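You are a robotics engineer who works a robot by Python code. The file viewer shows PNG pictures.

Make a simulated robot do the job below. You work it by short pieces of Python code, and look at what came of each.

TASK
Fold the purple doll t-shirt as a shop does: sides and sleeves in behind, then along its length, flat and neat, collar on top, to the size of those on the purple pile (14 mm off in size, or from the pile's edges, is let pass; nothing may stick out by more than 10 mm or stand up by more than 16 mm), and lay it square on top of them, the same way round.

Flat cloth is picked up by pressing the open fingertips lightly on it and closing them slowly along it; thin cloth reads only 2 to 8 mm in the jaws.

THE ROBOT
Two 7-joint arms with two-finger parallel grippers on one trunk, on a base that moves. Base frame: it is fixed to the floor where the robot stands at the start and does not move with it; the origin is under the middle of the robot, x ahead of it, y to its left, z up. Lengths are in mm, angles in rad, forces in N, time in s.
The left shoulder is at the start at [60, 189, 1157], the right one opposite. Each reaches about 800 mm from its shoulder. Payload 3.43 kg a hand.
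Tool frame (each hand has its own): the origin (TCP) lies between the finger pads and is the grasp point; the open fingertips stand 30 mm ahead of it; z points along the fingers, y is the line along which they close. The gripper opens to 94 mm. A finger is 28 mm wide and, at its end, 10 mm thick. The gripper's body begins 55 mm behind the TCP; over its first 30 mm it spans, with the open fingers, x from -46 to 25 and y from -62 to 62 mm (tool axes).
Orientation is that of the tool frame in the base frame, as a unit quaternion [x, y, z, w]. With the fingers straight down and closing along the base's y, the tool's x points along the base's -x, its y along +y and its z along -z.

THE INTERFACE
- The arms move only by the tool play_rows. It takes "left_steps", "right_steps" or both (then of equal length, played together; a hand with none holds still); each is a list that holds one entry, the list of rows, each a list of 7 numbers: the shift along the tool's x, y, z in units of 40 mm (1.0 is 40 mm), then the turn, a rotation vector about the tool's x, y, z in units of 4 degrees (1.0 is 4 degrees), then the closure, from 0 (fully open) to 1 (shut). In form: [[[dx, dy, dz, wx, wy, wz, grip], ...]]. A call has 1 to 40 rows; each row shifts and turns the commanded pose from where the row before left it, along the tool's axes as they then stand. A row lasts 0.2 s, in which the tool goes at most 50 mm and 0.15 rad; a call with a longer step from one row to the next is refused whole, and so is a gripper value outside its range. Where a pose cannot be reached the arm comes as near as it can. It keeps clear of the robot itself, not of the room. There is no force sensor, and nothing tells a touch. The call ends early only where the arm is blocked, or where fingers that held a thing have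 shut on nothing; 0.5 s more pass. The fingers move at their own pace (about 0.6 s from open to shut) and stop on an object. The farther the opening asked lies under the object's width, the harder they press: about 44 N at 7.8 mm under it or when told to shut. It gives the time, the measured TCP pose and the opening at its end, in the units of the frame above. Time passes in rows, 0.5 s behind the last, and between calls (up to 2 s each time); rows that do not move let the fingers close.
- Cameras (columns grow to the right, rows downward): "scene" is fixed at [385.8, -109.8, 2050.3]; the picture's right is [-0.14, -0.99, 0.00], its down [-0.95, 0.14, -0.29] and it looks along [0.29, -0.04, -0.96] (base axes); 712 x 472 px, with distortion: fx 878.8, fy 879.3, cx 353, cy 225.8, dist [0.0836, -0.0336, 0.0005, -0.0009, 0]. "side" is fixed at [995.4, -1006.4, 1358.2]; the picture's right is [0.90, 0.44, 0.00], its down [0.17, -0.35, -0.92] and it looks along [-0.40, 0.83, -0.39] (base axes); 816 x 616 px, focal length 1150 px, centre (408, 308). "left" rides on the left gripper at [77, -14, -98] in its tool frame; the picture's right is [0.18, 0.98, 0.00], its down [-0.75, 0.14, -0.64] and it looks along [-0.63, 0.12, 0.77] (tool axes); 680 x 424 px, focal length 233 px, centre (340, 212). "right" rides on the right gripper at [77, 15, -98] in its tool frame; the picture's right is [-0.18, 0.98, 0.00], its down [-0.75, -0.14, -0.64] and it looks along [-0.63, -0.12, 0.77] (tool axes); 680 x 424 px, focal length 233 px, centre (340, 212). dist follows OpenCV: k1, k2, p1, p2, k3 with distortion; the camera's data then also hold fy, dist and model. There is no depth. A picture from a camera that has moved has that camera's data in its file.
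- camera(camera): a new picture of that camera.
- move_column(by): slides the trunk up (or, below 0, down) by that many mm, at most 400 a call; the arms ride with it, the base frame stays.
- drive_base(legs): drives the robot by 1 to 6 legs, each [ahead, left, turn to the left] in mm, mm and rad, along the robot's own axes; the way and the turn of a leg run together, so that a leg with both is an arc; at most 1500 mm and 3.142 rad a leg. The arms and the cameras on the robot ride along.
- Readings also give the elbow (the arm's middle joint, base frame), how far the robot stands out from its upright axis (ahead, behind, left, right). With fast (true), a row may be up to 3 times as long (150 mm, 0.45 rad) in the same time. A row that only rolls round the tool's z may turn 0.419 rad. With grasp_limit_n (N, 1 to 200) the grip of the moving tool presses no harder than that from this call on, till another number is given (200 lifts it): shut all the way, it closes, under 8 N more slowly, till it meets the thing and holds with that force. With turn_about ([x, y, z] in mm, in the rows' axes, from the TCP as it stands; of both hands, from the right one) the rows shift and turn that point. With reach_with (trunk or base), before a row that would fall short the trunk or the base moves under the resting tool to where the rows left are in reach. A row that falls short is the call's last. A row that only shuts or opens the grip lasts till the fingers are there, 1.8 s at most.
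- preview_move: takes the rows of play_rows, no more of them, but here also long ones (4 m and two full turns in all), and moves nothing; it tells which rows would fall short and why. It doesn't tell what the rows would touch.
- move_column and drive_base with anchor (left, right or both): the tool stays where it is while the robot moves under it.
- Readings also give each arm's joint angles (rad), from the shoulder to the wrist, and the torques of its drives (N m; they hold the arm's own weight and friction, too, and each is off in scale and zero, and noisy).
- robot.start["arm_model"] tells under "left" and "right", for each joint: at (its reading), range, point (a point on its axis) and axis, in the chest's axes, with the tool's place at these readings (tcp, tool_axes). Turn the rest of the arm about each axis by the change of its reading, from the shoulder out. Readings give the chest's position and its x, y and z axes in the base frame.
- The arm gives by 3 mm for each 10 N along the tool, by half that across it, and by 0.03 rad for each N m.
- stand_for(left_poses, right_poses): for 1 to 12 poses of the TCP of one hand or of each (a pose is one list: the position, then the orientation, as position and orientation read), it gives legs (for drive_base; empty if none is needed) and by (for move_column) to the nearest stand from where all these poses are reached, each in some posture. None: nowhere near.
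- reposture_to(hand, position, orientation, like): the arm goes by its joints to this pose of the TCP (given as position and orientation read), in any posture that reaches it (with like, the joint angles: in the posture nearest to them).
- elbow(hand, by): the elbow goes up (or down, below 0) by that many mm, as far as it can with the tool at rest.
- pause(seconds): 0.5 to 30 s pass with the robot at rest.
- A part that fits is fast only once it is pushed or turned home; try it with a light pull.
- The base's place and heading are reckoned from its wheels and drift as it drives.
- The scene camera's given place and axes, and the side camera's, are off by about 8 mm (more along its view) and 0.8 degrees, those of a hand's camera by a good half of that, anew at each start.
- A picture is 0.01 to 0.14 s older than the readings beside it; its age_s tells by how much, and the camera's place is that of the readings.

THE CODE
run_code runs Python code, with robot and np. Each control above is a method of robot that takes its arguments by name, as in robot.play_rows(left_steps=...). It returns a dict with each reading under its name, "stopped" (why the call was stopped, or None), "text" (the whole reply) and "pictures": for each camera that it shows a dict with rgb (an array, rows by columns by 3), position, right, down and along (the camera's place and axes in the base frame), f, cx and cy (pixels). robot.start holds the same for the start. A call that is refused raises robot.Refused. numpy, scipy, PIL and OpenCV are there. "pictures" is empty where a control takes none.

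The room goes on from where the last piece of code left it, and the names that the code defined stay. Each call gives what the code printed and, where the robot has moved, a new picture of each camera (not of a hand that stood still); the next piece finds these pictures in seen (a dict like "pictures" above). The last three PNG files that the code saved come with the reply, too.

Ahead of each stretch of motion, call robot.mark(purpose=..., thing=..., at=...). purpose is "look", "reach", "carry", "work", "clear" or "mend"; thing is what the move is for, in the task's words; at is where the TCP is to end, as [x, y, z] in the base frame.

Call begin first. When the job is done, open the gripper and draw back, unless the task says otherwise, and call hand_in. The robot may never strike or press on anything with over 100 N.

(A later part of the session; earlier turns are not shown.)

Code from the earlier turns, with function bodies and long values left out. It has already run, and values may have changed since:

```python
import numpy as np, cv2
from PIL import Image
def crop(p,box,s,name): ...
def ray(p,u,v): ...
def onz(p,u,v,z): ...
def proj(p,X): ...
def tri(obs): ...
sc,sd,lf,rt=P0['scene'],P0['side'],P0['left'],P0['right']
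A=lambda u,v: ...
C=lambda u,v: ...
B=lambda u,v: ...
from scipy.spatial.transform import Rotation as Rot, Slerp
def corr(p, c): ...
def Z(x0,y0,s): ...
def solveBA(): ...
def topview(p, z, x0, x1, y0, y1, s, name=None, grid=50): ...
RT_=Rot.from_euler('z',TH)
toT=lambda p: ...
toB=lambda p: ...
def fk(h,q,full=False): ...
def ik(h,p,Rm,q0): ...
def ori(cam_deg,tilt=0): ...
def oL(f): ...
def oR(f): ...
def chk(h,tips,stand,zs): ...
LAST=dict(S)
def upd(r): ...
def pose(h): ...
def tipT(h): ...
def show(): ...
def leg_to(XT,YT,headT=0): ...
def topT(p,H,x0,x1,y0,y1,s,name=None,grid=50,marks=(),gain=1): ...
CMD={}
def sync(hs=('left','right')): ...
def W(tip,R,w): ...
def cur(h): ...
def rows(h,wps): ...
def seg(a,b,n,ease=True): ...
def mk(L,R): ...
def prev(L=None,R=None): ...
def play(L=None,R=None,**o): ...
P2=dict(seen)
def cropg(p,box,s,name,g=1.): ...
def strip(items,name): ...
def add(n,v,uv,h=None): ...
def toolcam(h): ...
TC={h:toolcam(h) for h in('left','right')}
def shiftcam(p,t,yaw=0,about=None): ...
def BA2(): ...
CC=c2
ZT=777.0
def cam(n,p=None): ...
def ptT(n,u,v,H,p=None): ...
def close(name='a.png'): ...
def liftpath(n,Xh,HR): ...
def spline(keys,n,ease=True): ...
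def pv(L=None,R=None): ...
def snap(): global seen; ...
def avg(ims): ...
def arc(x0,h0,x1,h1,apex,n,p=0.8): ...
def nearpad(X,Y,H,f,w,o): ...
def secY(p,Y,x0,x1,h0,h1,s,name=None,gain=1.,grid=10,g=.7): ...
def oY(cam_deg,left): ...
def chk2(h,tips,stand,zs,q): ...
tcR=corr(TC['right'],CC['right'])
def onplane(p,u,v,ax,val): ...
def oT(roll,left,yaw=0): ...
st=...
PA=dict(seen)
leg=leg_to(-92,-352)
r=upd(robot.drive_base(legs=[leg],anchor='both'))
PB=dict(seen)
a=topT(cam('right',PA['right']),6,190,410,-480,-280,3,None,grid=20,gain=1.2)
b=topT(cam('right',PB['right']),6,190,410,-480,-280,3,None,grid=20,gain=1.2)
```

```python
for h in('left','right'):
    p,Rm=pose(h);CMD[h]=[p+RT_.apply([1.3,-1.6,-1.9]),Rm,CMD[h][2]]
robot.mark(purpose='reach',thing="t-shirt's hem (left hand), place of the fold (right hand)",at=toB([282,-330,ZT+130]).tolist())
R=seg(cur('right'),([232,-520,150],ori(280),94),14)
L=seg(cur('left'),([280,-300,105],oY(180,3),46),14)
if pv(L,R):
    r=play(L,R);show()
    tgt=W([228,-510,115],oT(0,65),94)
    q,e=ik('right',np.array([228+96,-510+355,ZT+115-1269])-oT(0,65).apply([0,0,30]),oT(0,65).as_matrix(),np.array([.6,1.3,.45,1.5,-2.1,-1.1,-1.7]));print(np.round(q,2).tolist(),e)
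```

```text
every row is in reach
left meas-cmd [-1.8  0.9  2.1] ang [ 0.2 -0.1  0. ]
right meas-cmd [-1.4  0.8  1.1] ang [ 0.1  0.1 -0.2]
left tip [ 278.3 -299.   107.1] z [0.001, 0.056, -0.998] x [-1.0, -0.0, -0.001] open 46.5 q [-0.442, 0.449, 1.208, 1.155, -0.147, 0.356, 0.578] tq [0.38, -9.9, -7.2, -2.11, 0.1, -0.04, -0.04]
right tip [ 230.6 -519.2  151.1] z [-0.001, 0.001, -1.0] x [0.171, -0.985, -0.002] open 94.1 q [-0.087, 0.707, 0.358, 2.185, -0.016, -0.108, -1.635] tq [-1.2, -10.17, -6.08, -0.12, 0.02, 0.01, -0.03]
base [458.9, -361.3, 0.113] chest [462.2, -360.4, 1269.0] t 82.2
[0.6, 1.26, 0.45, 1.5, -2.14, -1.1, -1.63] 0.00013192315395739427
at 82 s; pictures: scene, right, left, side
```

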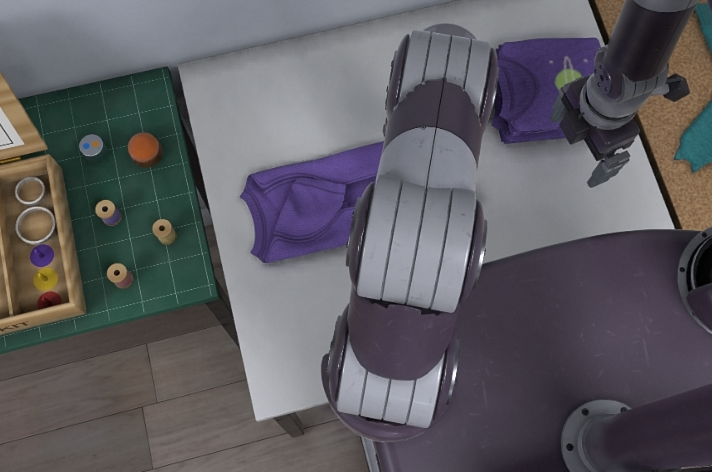

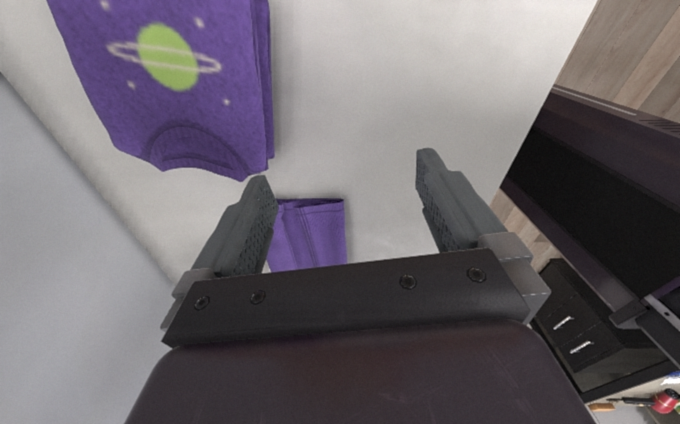

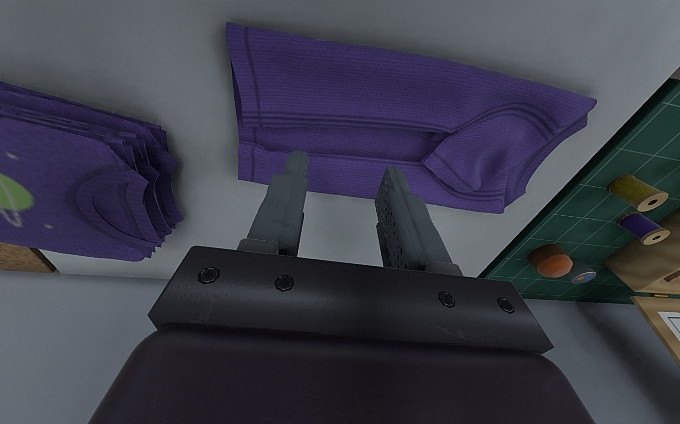

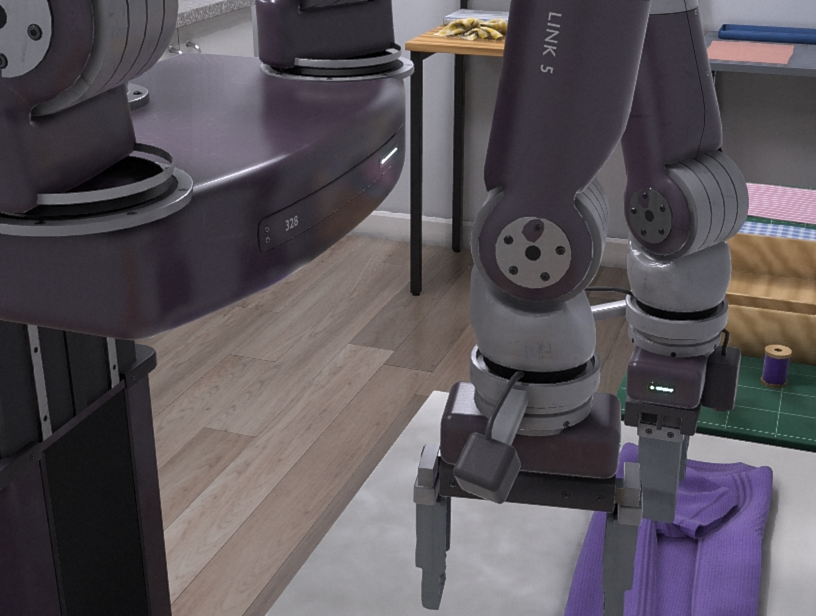

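```python
snap();PC_=dict(seen)
topT(cam('left'),6,190,400,-420,-20,3.2,'a.png',grid=20,gain=1.8)
cropg(seen['left'],(0,70,200,270),6,'b.png',.55)
cropg(seen['right'],(30,0,300,200),5,'c.png',.8)
```

```text
at 82 s; pictures: a.png, b.png, c.png
```

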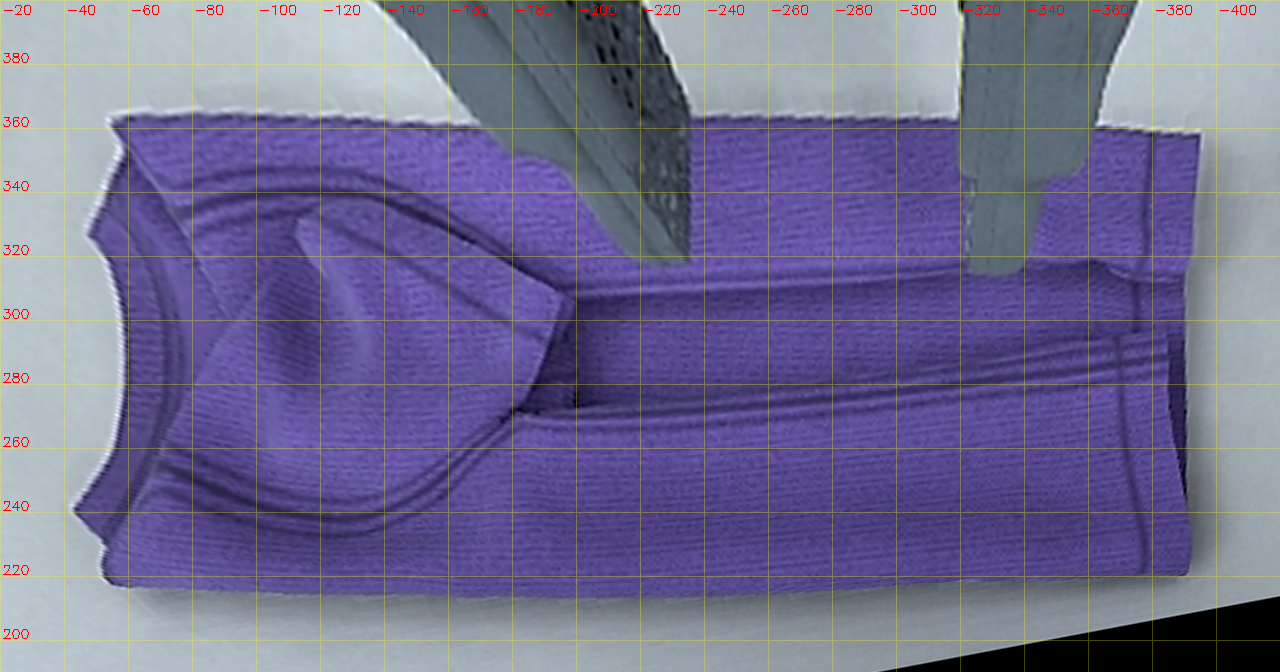

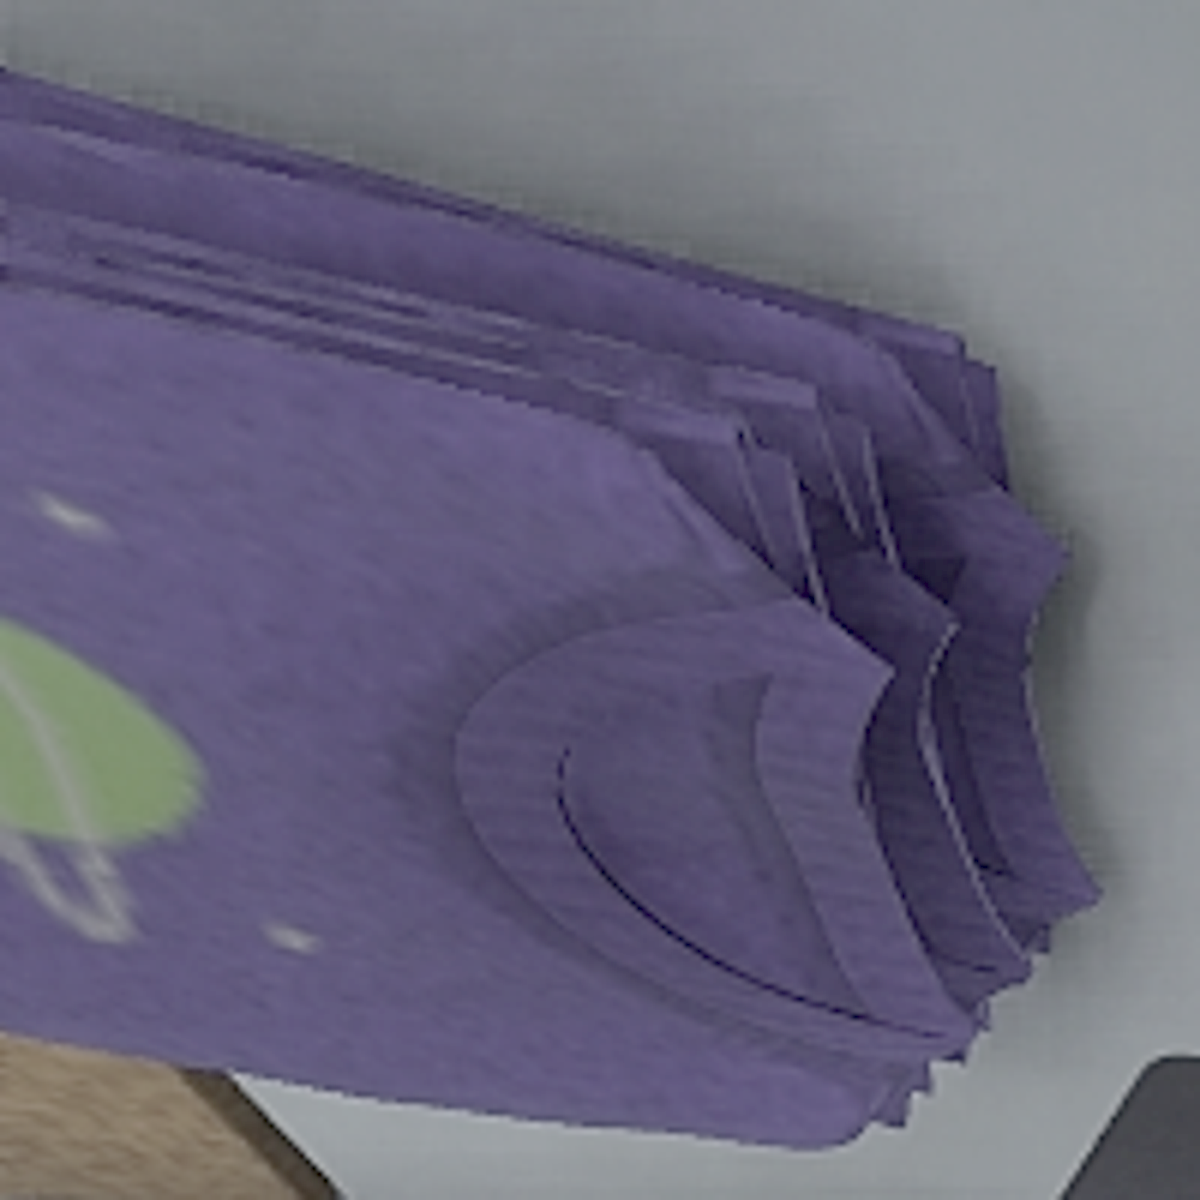

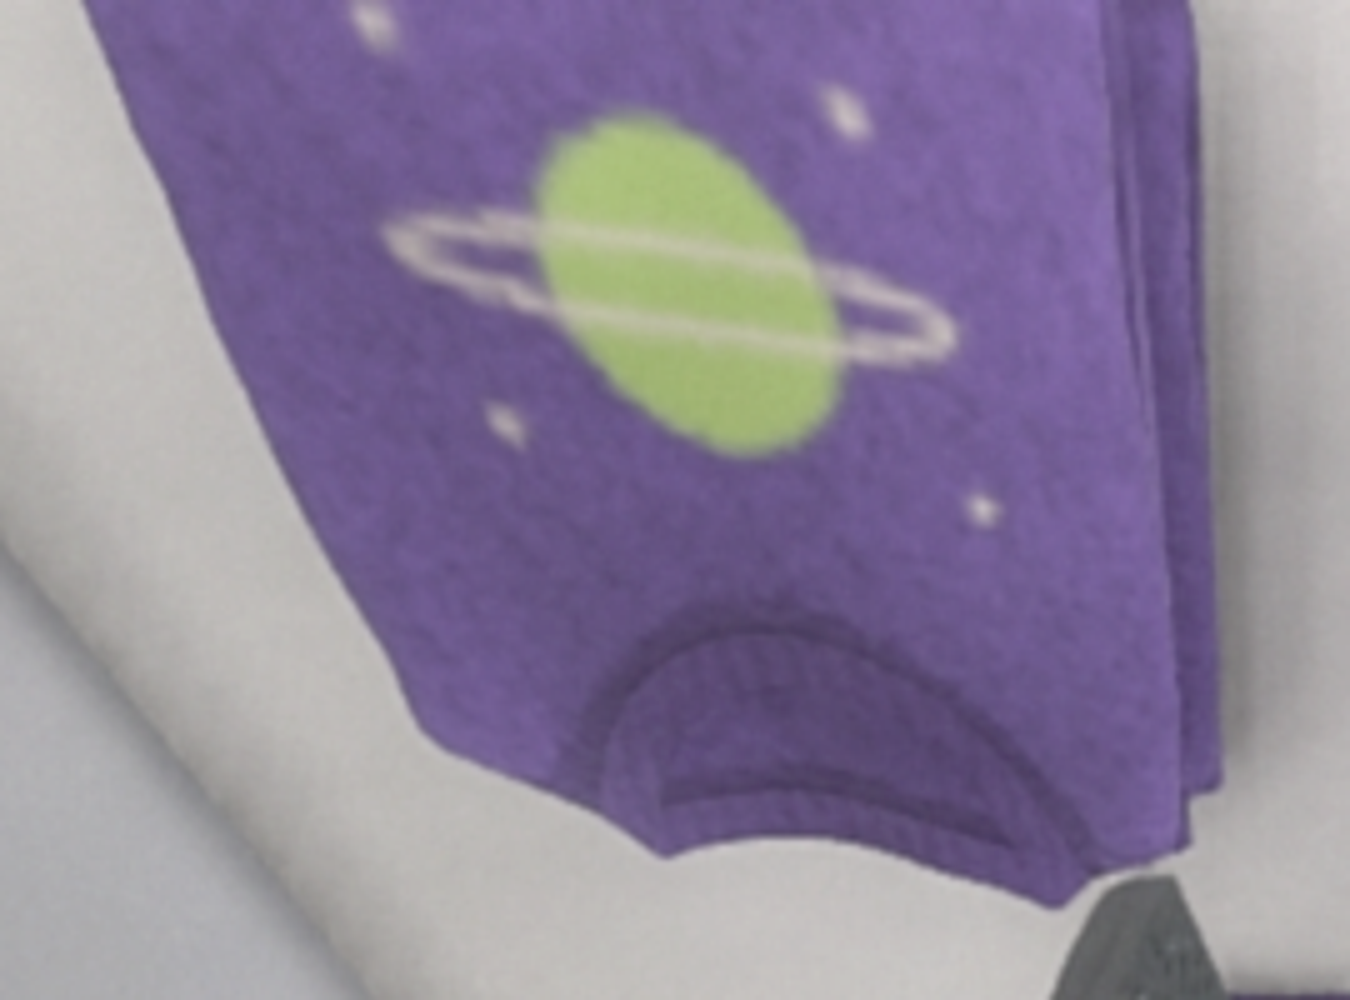

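```python
from scipy import ndimage as ndi
def gray(p,H,box,s):
    im=topT(p,H,*box,s,None,grid=0).astype(np.float32);g=np.log(im.mean(2)+5)
    return ndi.gaussian_filter(g,0.9*s)-ndi.gaussian_filter(g,3.5*s)
def sweep(ps,box,Hs,s=1.5,win=7):
    sc_=[]
    for H in Hs:
        G=[gray(p,H,box,s) for p in ps];t=0;n=0
        for i in range(len(G)):
            for j in range(i):
                f=lambda a:ndi.gaussian_filter(a,win*s)
                t=t+f(G[i]*G[j])/np.sqrt(f(G[i]**2)*f(G[j]**2)+1e-12);n+=1
        sc_.append(t/n)
    sc_=np.array(sc_);return np.array(Hs)[sc_.argmax(0)],sc_.max(0)
box=(210,370,-220,-50)
Hm,cf=sweep([cam('left',PB['left']),cam('left',PC_['left'])],box,np.arange(0,40,1.))
np.set_printoptions(linewidth=200)
print('Y',[int(box[3]-j/1.5) for j in range(15,Hm.shape[1],15)])
for i in range(15,Hm.shape[0],15):print(int(box[1]-i/1.5),' '.join(('%3d'%Hm[i,j] if cf[i,j]>.45 else '  .') for j in range(15,Hm.shape[1],15)))
ZLb=Z(0,70,6);ZRc=Z(30,0,5);scP=cam('scene',sc)
for n,obs in dict(
 near_tip=[(cam('left'),*ZLb(893,672)),(cam('right'),*ZRc(1058,908)),(scP,*B(275,737))],
 far_tip=[(cam('left'),*ZLb(978,1030)),(cam('right'),*ZRc(665,858)),(scP,*B(216,388))],
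 star1=[(cam('left'),*ZLb(70,514)),(cam('right'),*ZRc(982,510)),(scP,*B(683,685))],
 star4=[(cam('left'),*ZLb(290,938)),(cam('right'),*ZRc(506,423)),(scP,*B(637,363))],
 star2=[(cam('right'),*ZRc(846,112)),(scP,*B(926,614))],
 star3=[(cam('right'),*ZRc(374,24)),(scP,*B(879,354))],
 neck=[(cam('left'),*ZLb(455,755)),(cam('right'),*ZRc(760,628)),(scP,*B(535,545))],
 far_sh=[(cam('left'),*ZLb(840,1145)),(cam('right'),*ZRc(425,735)),(scP,*B(315,228))],
 ).items():
    X,e=tri(obs);print(n,toT(X)-[0,0,ZT],e)
```

```text
Y [-60, -70, -80, -90, -100, -110, -120, -130, -140, -150, -160, -170, -180, -190, -200, -210]
360   .   .  23  25  26  29  30  31  32  32  24  21   .   .   .   .
350   .   .   .  26  27  30  31  32  37  38  33  25  24   .   .   .
340   .   .   .   .  20  21  22  37  39  39  38  26  25   .   .   .
330   .   .   .   .  19  20  21  22  23  13  13  16  17   .   .   .
320   .   .   .   .  19  19  20  22  22   .  16  17   .   .   .   .
310   .   .   .   .   .   .   .  19  22  21  20  19   .   .   .   .
300   .   .   .   .   .  21  21   .   .  22  20  19   .   .   .   .
290   .   .   .   .   .  21  21  20   .  23  20  19  19  21  21  21
280   .   .   .   .   .  21  21  20   .  22  21  20  21  21  21   .
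270   .   .   .   .  21  21  21  21   .  23  23  22  21  21  21  17
260   .   .   .   .  20  15  17  22   .  23  22  22  21  22  22   .
250   .   .   .  19  16  14  14  13  13   .   .   .   .   .  22   .
240   .   .   .   .  16  14  14  13  13  13   .   .   .   .   .   .
230   .   .   .   .  15  14  14  13  13  13  13   .   .   .   .   .
220   .   .   .   .   .  12  13  13  13  13  13  13  12  10  10  11
near_tip [ 343.2 -456.6   50.1] [1.7, 1.8, 0.3]
far_tip [ 427.8 -469.8   46.9] [3.0, 3.0, 0.3]
star1 [ 330.2 -543.5   54.9] [2.9, 2.7, 0.5]
star4 [ 405.9 -558.1   55.9] [2.6, 2.7, 0.2]
star2 [ 332.2 -598.    59.7] [1.0, 1.0]
star3 [ 392.2 -607.5   62.9] [1.1, 1.1]
neck [ 373.1 -523.8   52.4] [7.3, 9.0, 1.9]
far_sh [ 458.6 -500.9   51.1] [2.5, 3.1, 1.1]
at 82 s; pictures: none, as the robot has not moved
```

```python
def leftpad(X,Y,H,left,w,cam_=180):
    a=np.radians(left);return ([X,Y-w/2*np.cos(a),H-w/2*np.sin(a)],oY(cam_,left),w)
n=18
R=seg(cur('right'),([222,-530,118],oT(0,65),94),n)
R=[(t,Rot.from_euler('y',-10*np.sin(np.pi*min(1,(i+1)/n*1.15))**0.7 if (i+1)/n*1.15<1 else 0,degrees=True)*Rk,w) for i,(t,Rk,w) in enumerate(R)]
a=leftpad(282.5,-351,40,10,46)
L=seg(cur('left'),a,12)+seg(a,leftpad(282.5,-351,14,10,46),3,False)+seg(leftpad(282.5,-351,14,10,46),leftpad(282.5,-351,5,10,46),3,False)
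if pv(L,R):
    robot.mark(purpose='reach',thing="t-shirt's hem",at=W(*L[-1])[0].tolist())
    r=play(L,R);show();snap()
    cropg(seen['left'],(240,60,440,260),6,'a.png',.55)
```

```text
every row is in reach
left meas-cmd [-0.4 -0.1  5.8] ang [-0.3  0.3  0.2]
right meas-cmd [-1.   1.3  1. ] ang [-0.1  0.2 -0. ]
left tip [ 281.9 -374.     6.8] z [-0.005, 0.168, -0.986] x [-1.0, -0.003, 0.005] open 45.8 q [-0.665, 1.061, 0.979, 0.702, -0.264, 0.522, 0.901] tq [-0.45, -9.87, -5.23, -2.32, 0.05, -0.73, 0.04]
right tip [ 220.9 -528.7  119. ] z [-0.001, 0.906, -0.424] x [1.0, -0.0, -0.004] open 94.1 q [0.661, 1.374, 0.223, 1.639, -2.194, -1.075, -1.653] tq [-0.71, -13.12, -5.5, 0.76, -0.08, -1.12, -0.03]
base [458.9, -361.3, 0.113] chest [461.3, -361.3, 1276.6] t 87.0
at 87 s; pictures: scene, right, left, side, a.png
```

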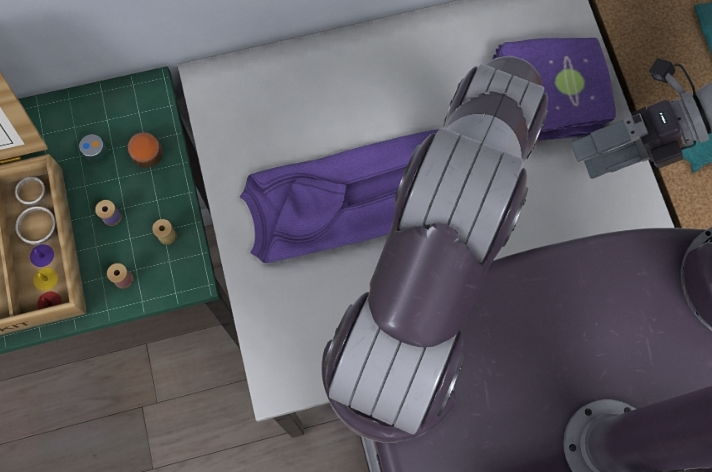

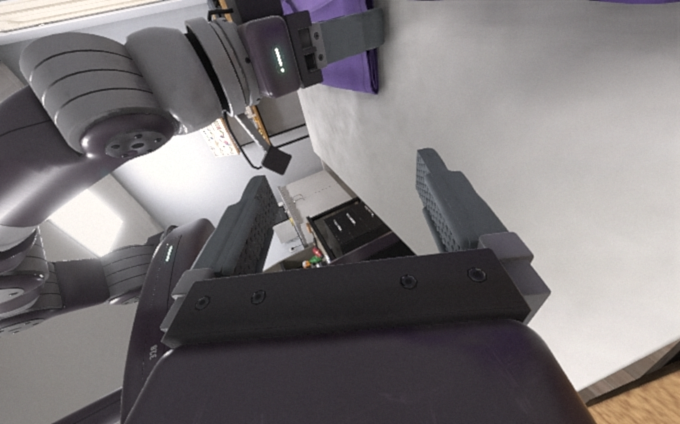

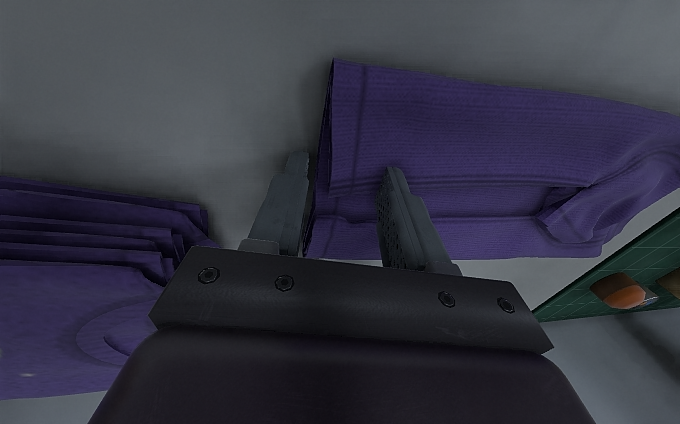

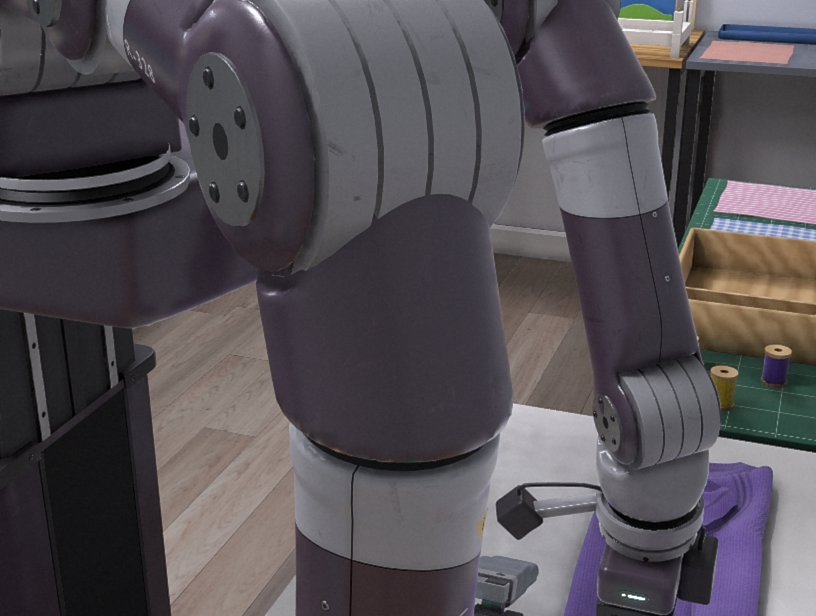

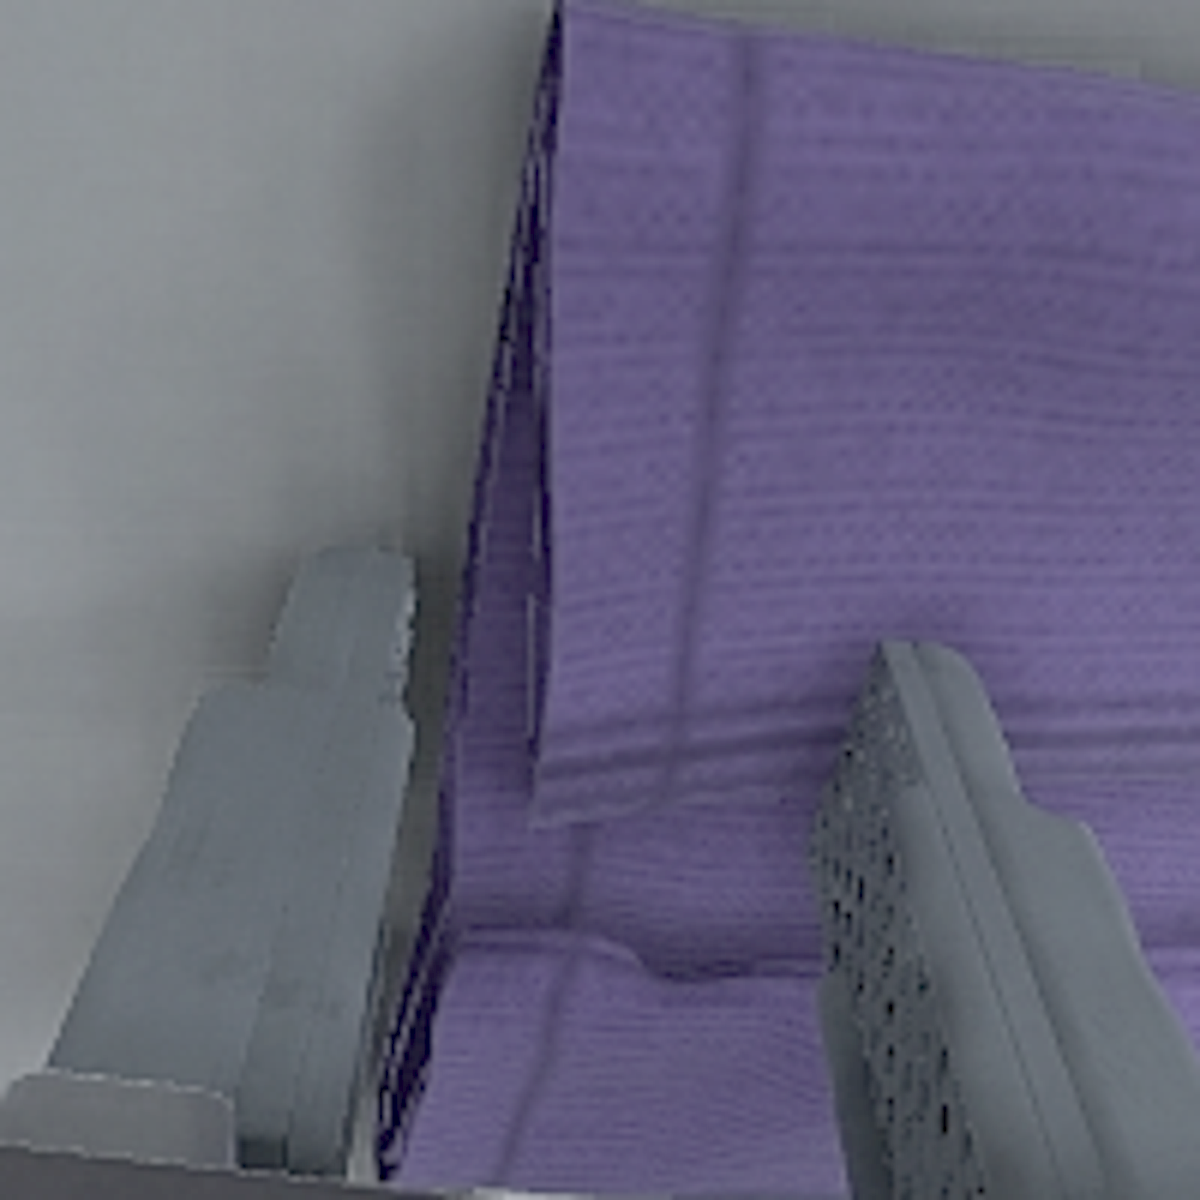

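```python
ws=[42,38,34,30,26,22,18,14,9,7,7,7];tl=[10,10.5,11.5,12.5,13.5,14.5,15,15,15,15,15,15]
gs=[46,42,38,34,30,26,22,18,14,8,0,0]
L=[]
for w,t,g in zip(ws,tl,gs):
    p=leftpad(282.5,-351,5.5,t,w);L.append((p[0],p[1],g))
r=play(L,None);show();snap()
cropg(seen['left'],(240,60,440,260),6,'a.png',.55)
cropg(seen['right'],(280,0,420,110),8,'b.png',.8)
```

```text
left meas-cmd [-1.4  0.9  3.1] ang [-0. -0. -0.]
left tip [ 281.1 -353.5    7.7] z [0.0, 0.258, -0.966] x [-1.0, 0.001, -0.0] open 4.2 q [-0.668, 1.07, 0.983, 0.691, -0.374, 0.592, 0.998] tq [-0.04, -11.16, -5.96, -2.27, 0.05, 0.01, -0.02]
right tip [ 221.1 -528.9  119.1] z [-0.001, 0.906, -0.424] x [1.0, -0.0, -0.004] open 94.1 q [0.663, 1.372, 0.225, 1.642, -2.194, -1.073, -1.655] tq [-0.69, -12.35, -5.6, 0.54, -0.17, -1.15, 0.02]
base [458.9, -361.3, 0.113] chest [462.3, -361.5, 1276.5] t 89.7
at 90 s; pictures: scene, left, side, a.png, b.png
```

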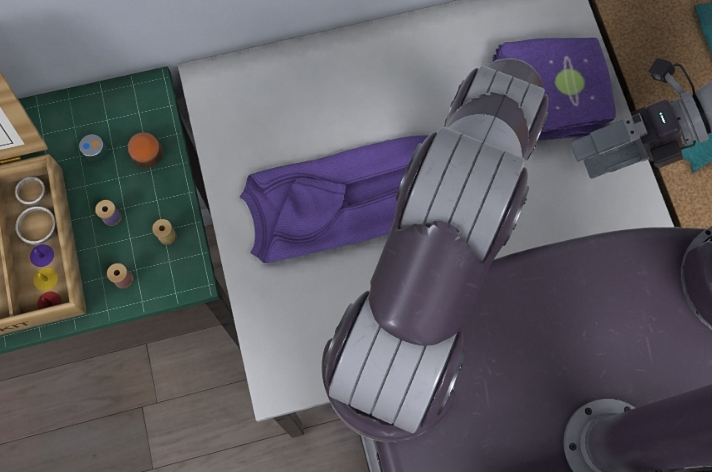

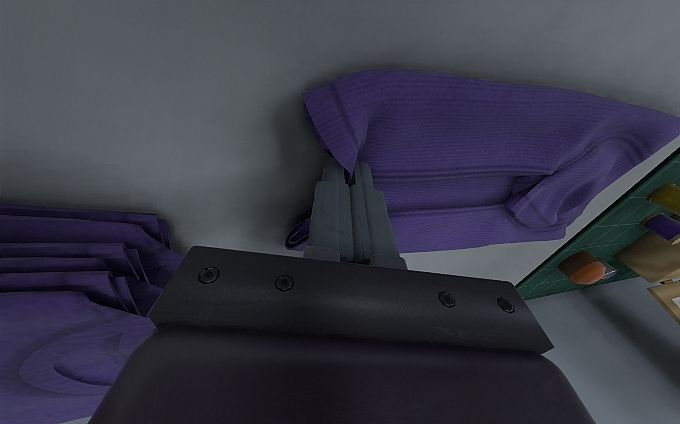

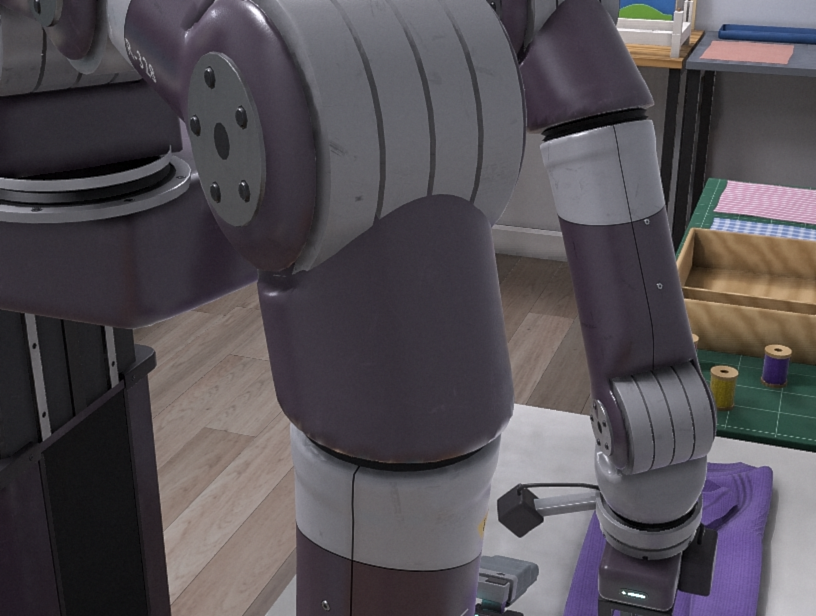

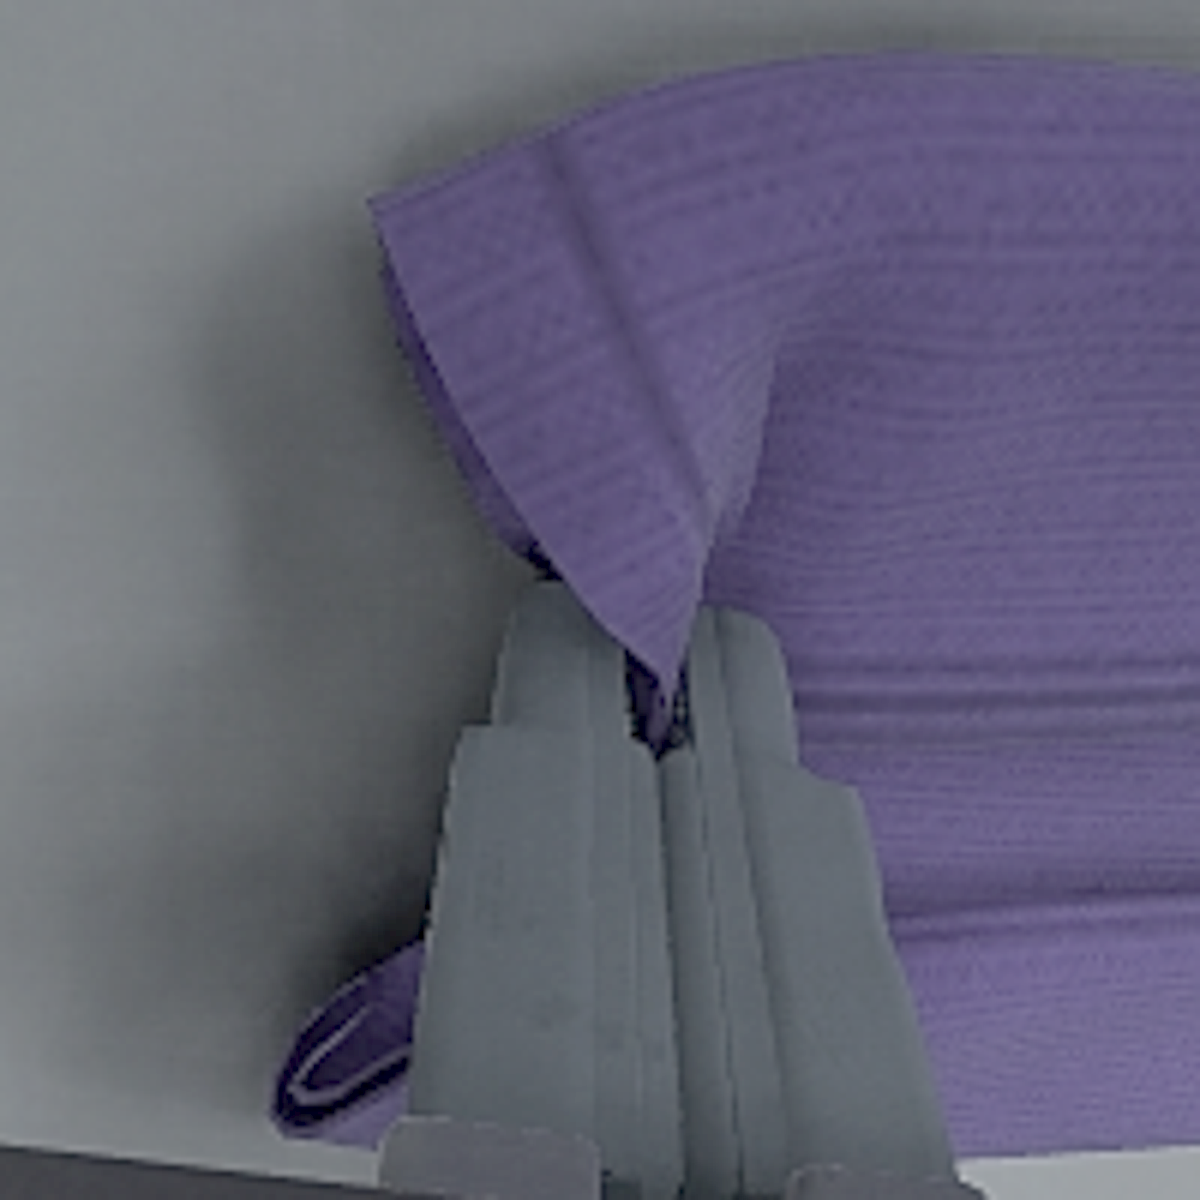

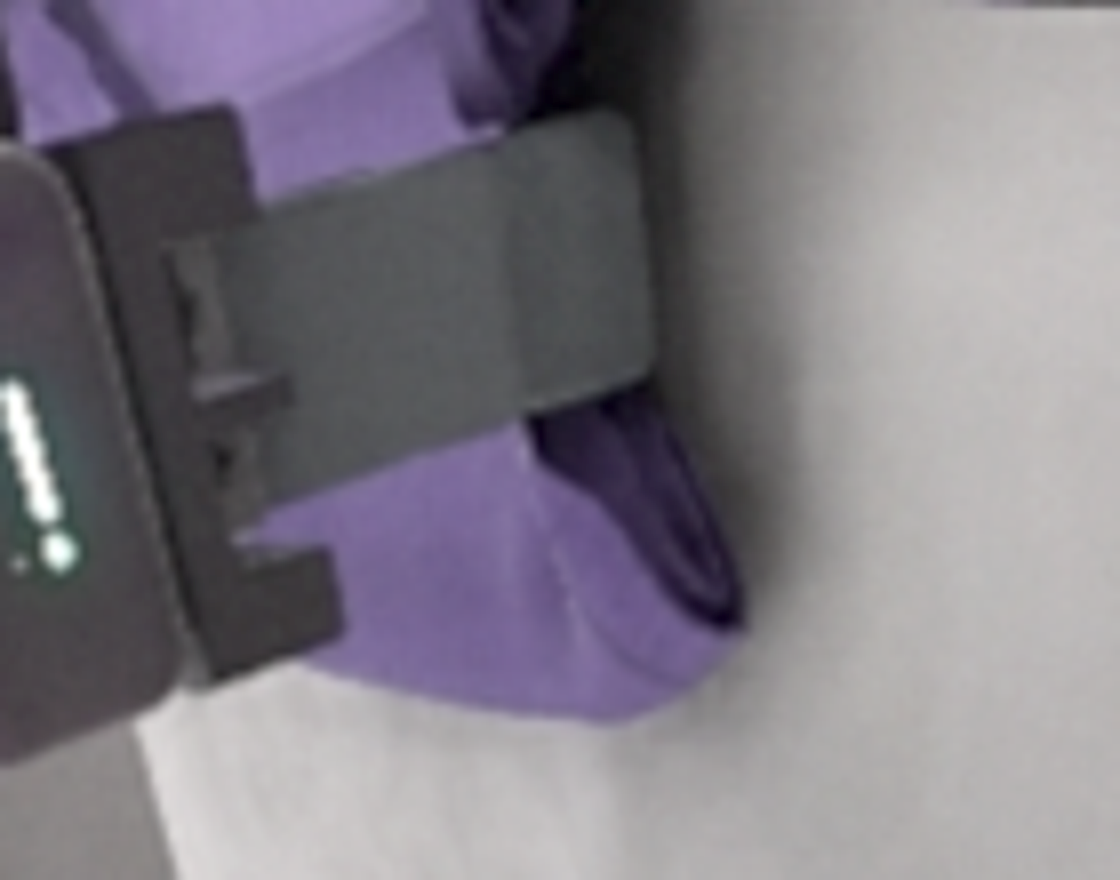

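```python
robot.mark(purpose='work',thing='fold the t-shirt along its length, hem to collar',at=toB([280,-100,ZT+60]).tolist())
t0=cur('left')[0]
K=spline([(t0[1],t0[2],15),(-346,30,15),(-326,58,12),(-296,84,7)],8)
L=[([282.5,k[0],k[1]],oY(180,k[2]),0) for k in K]
r=play(L,None);show();snap()
cropg(seen['left'],(220,30,520,280),4,'a.png',.55)
cropg(seen['right'],(200,0,420,160),5,'b.png',.8)
```

```text
left meas-cmd [-1.2  0.9  1.6] ang [0.1 0.1 0. ]
left tip [ 281.2 -295.    85.6] z [-0.001, 0.124, -0.992] x [-1.0, -0.001, 0.001] open 4.2 q [-0.466, 0.588, 1.18, 1.068, -0.302, 0.377, 0.747] tq [0.29, -11.26, -6.7, -1.92, -0.07, -0.02, 0.08]
right tip [ 221.3 -529.   119. ] z [-0.001, 0.906, -0.424] x [1.0, -0.0, -0.004] open 94.1 q [0.663, 1.372, 0.225, 1.642, -2.194, -1.073, -1.655] tq [-0.88, -12.71, -5.72, 0.79, -0.12, -1.13, 0.01]
base [458.9, -361.3, 0.113] chest [462.6, -361.4, 1276.5] t 92.6
at 93 s; pictures: scene, left, side, a.png, b.png
```

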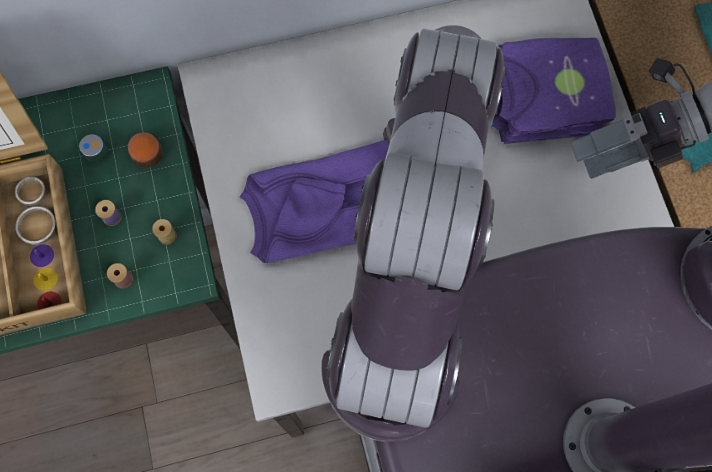

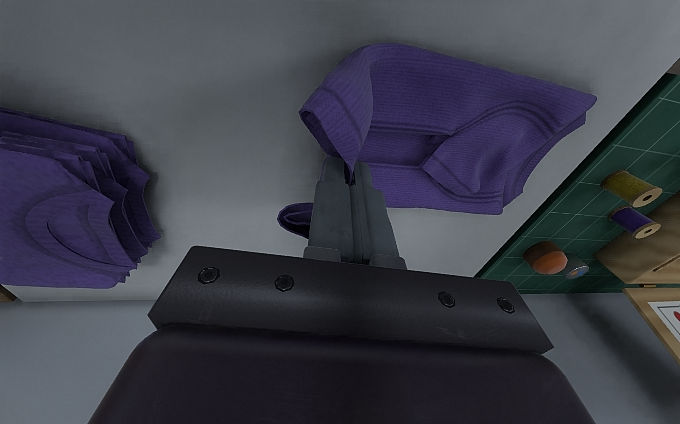

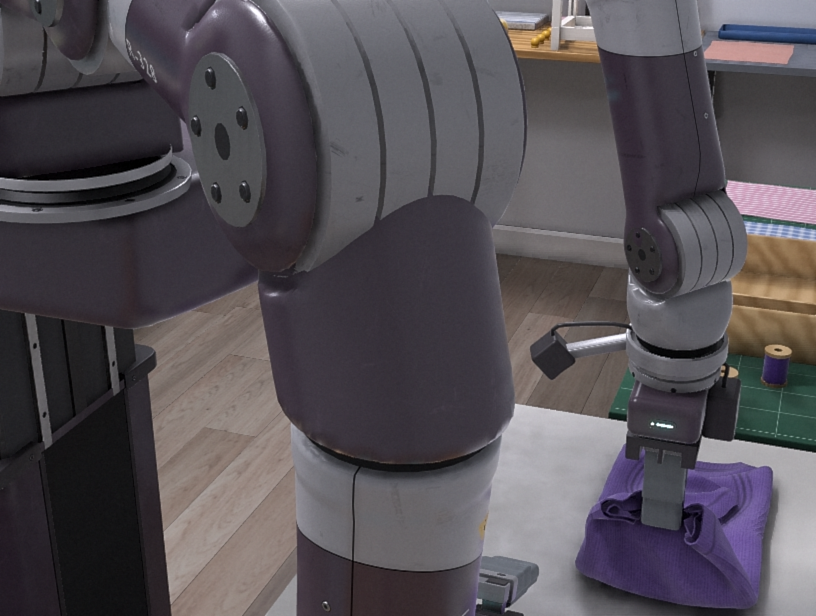

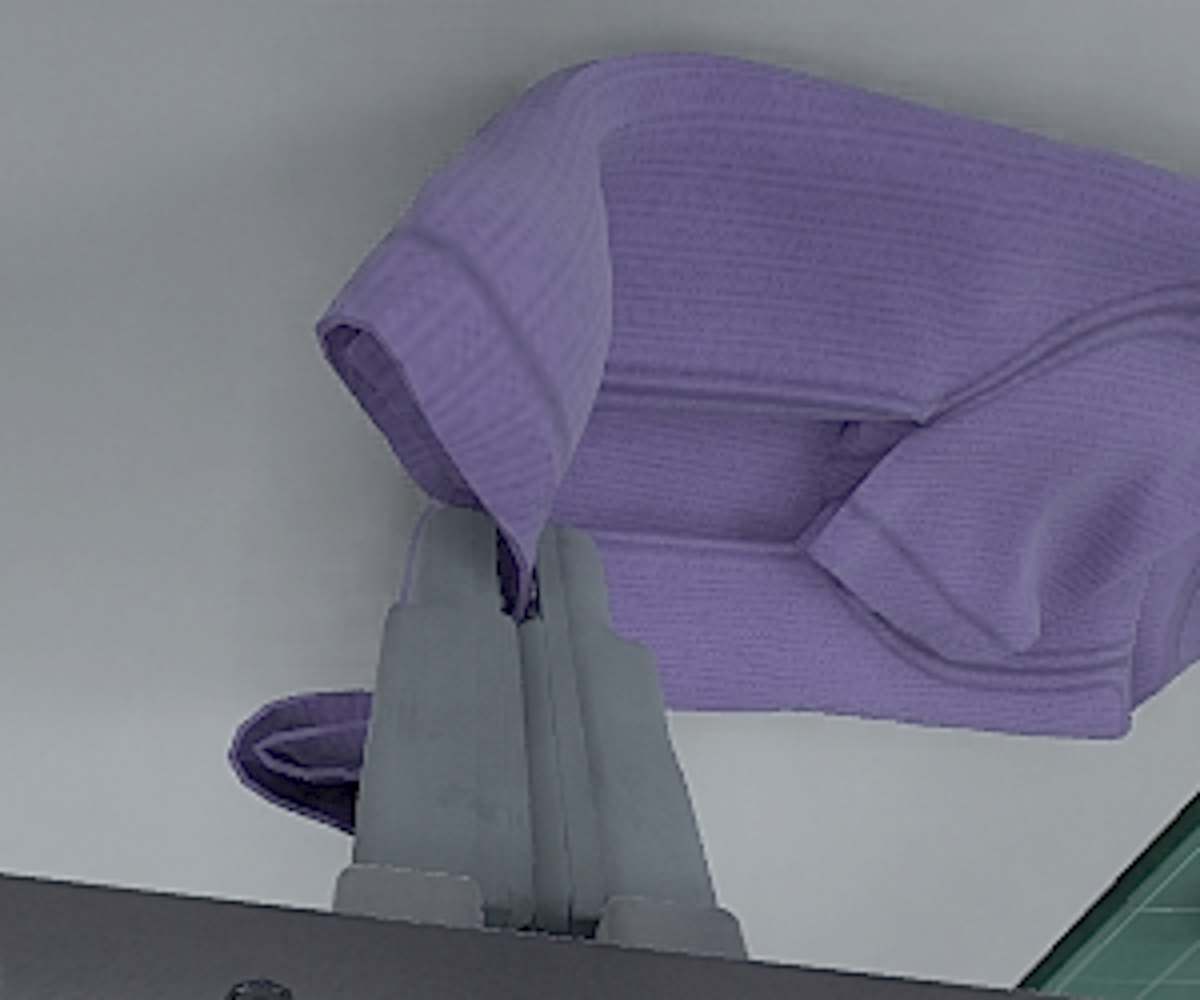

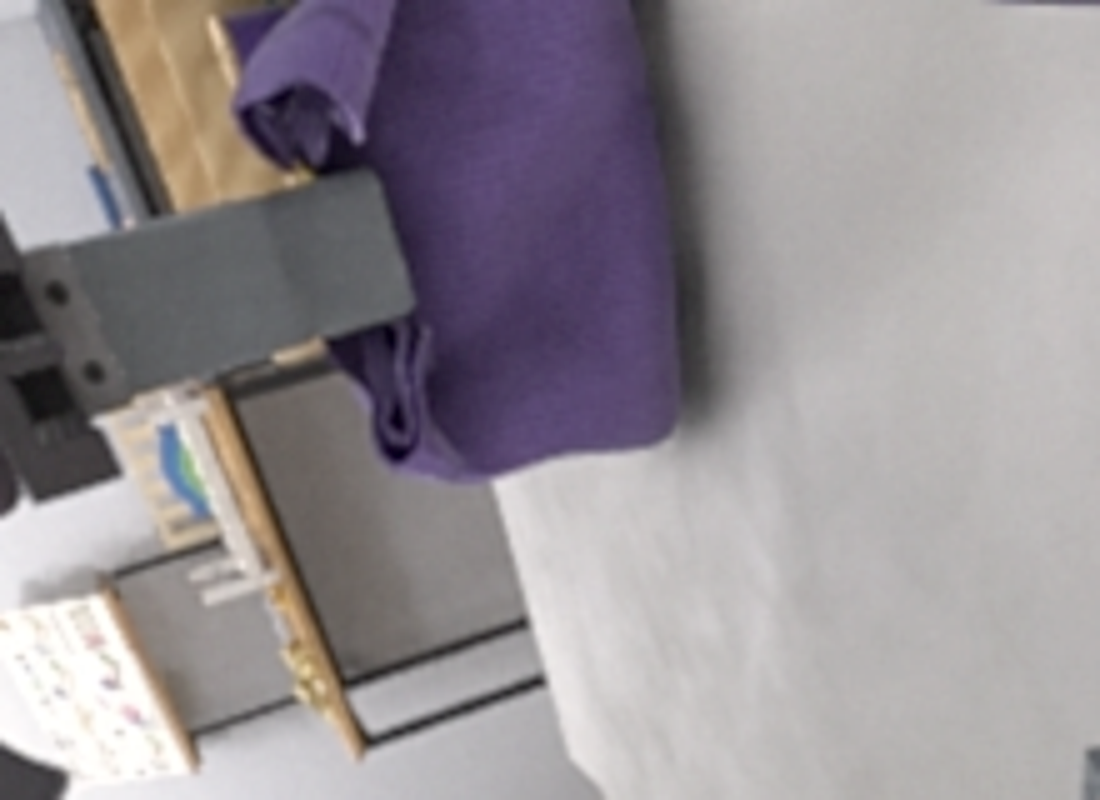

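```python
cropg(avg([robot.camera(camera='side')['pictures']['side'] for _ in range(3)]),(560,440,790,616),6,'a.png',.7)
```

```text
at 93 s; pictures: a.png
```

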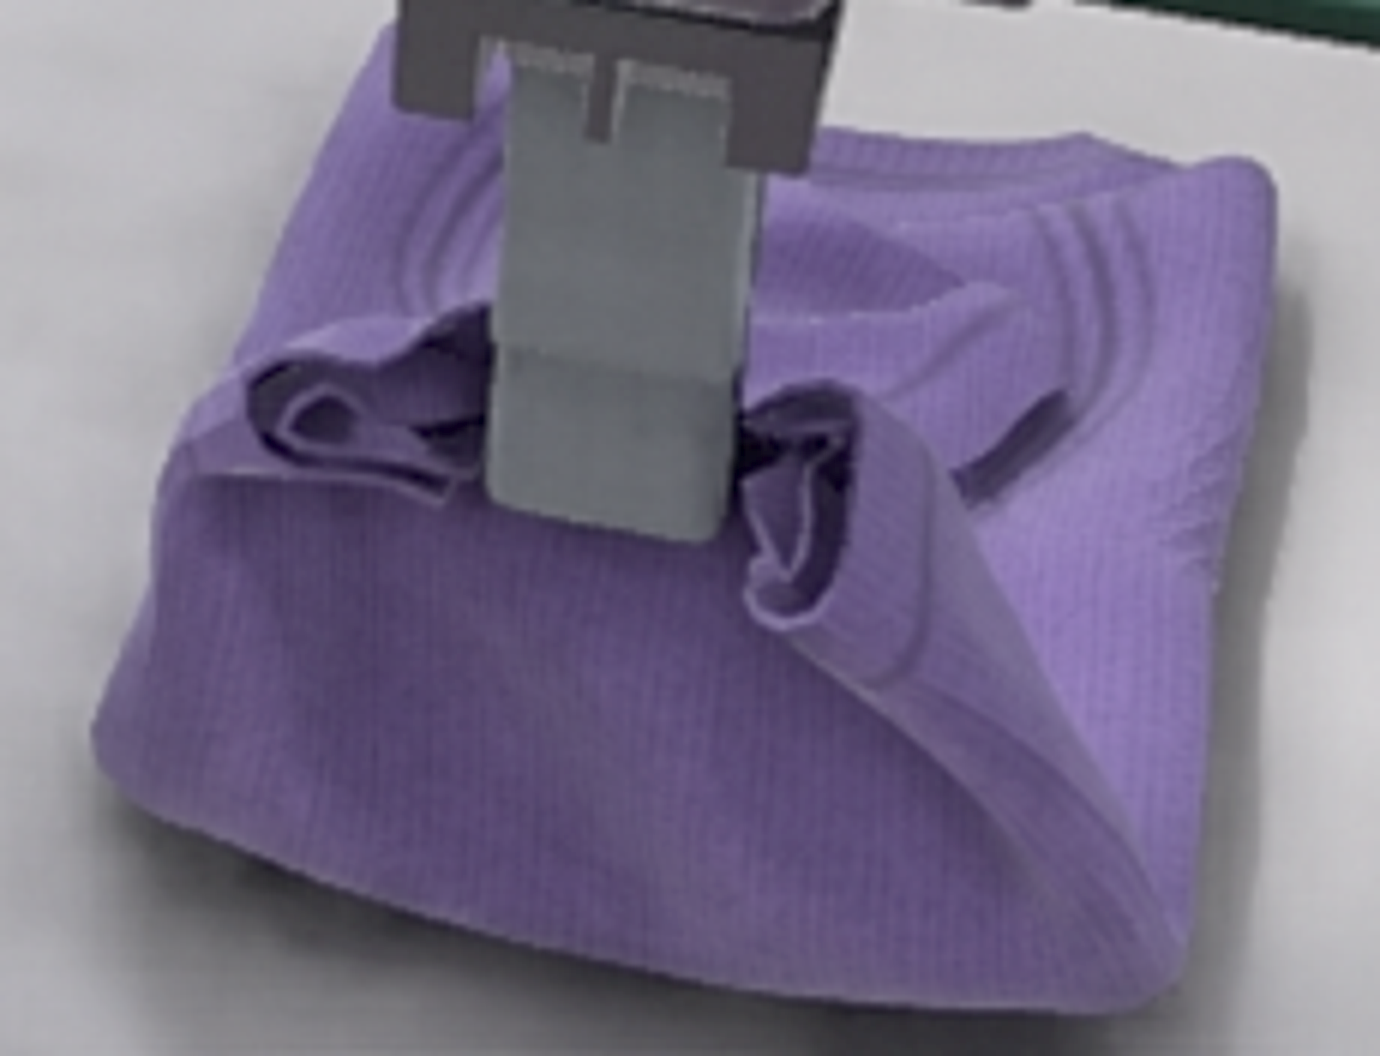

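```python
K=spline([(-296,84,7),(-255,104,-3),(-210,112,-14),(-165,106,-28),(-122,88,-42)],16)
L=[([282.5,k[0],k[1]],oY(180,k[2]),0) for k in K]
KR=spline([(222,-530,118),(245,-470,108),(278,-390,88),(294,-310,66)],16)
R=[([k[0],k[1],k[2]],oT(0,65),94) for k in KR]
if pv(L,R):
    r=play(L,R);show();snap()
    cropg(seen['left'],(160,20,520,280),3,'a.png',.55)
    cropg(seen['right'],(180,0,520,240),4,'b.png',.8)
```

```text
every row is in reach
left meas-cmd [-2.4  2.4  1.6] ang [0.3 0.1 0.2]
right meas-cmd [-1.2  0.5  1.6] ang [-0.   0.2 -0. ]
left tip [ 280.2 -119.4   89.5] z [0.0, -0.665, -0.747] x [-1.0, -0.003, 0.002] open 3.5 q [0.569, 0.831, 1.169, 0.794, 0.757, 0.953, -1.211] tq [0.06, -11.46, -6.01, -1.76, 0.27, 0.74, 0.0]
right tip [ 292.7 -309.5   67.6] z [-0.001, 0.906, -0.423] x [1.0, -0.0, -0.004] open 94.1 q [-0.059, 1.524, 0.255, 1.422, -1.484, -1.14, -1.634] tq [-0.81, -13.31, -6.05, -0.33, -0.18, -1.16, 0.03]
base [458.9, -361.3, 0.113] chest [462.4, -359.0, 1275.9] t 97.0
at 97 s; pictures: scene, right, left, side, a.png, b.png
```

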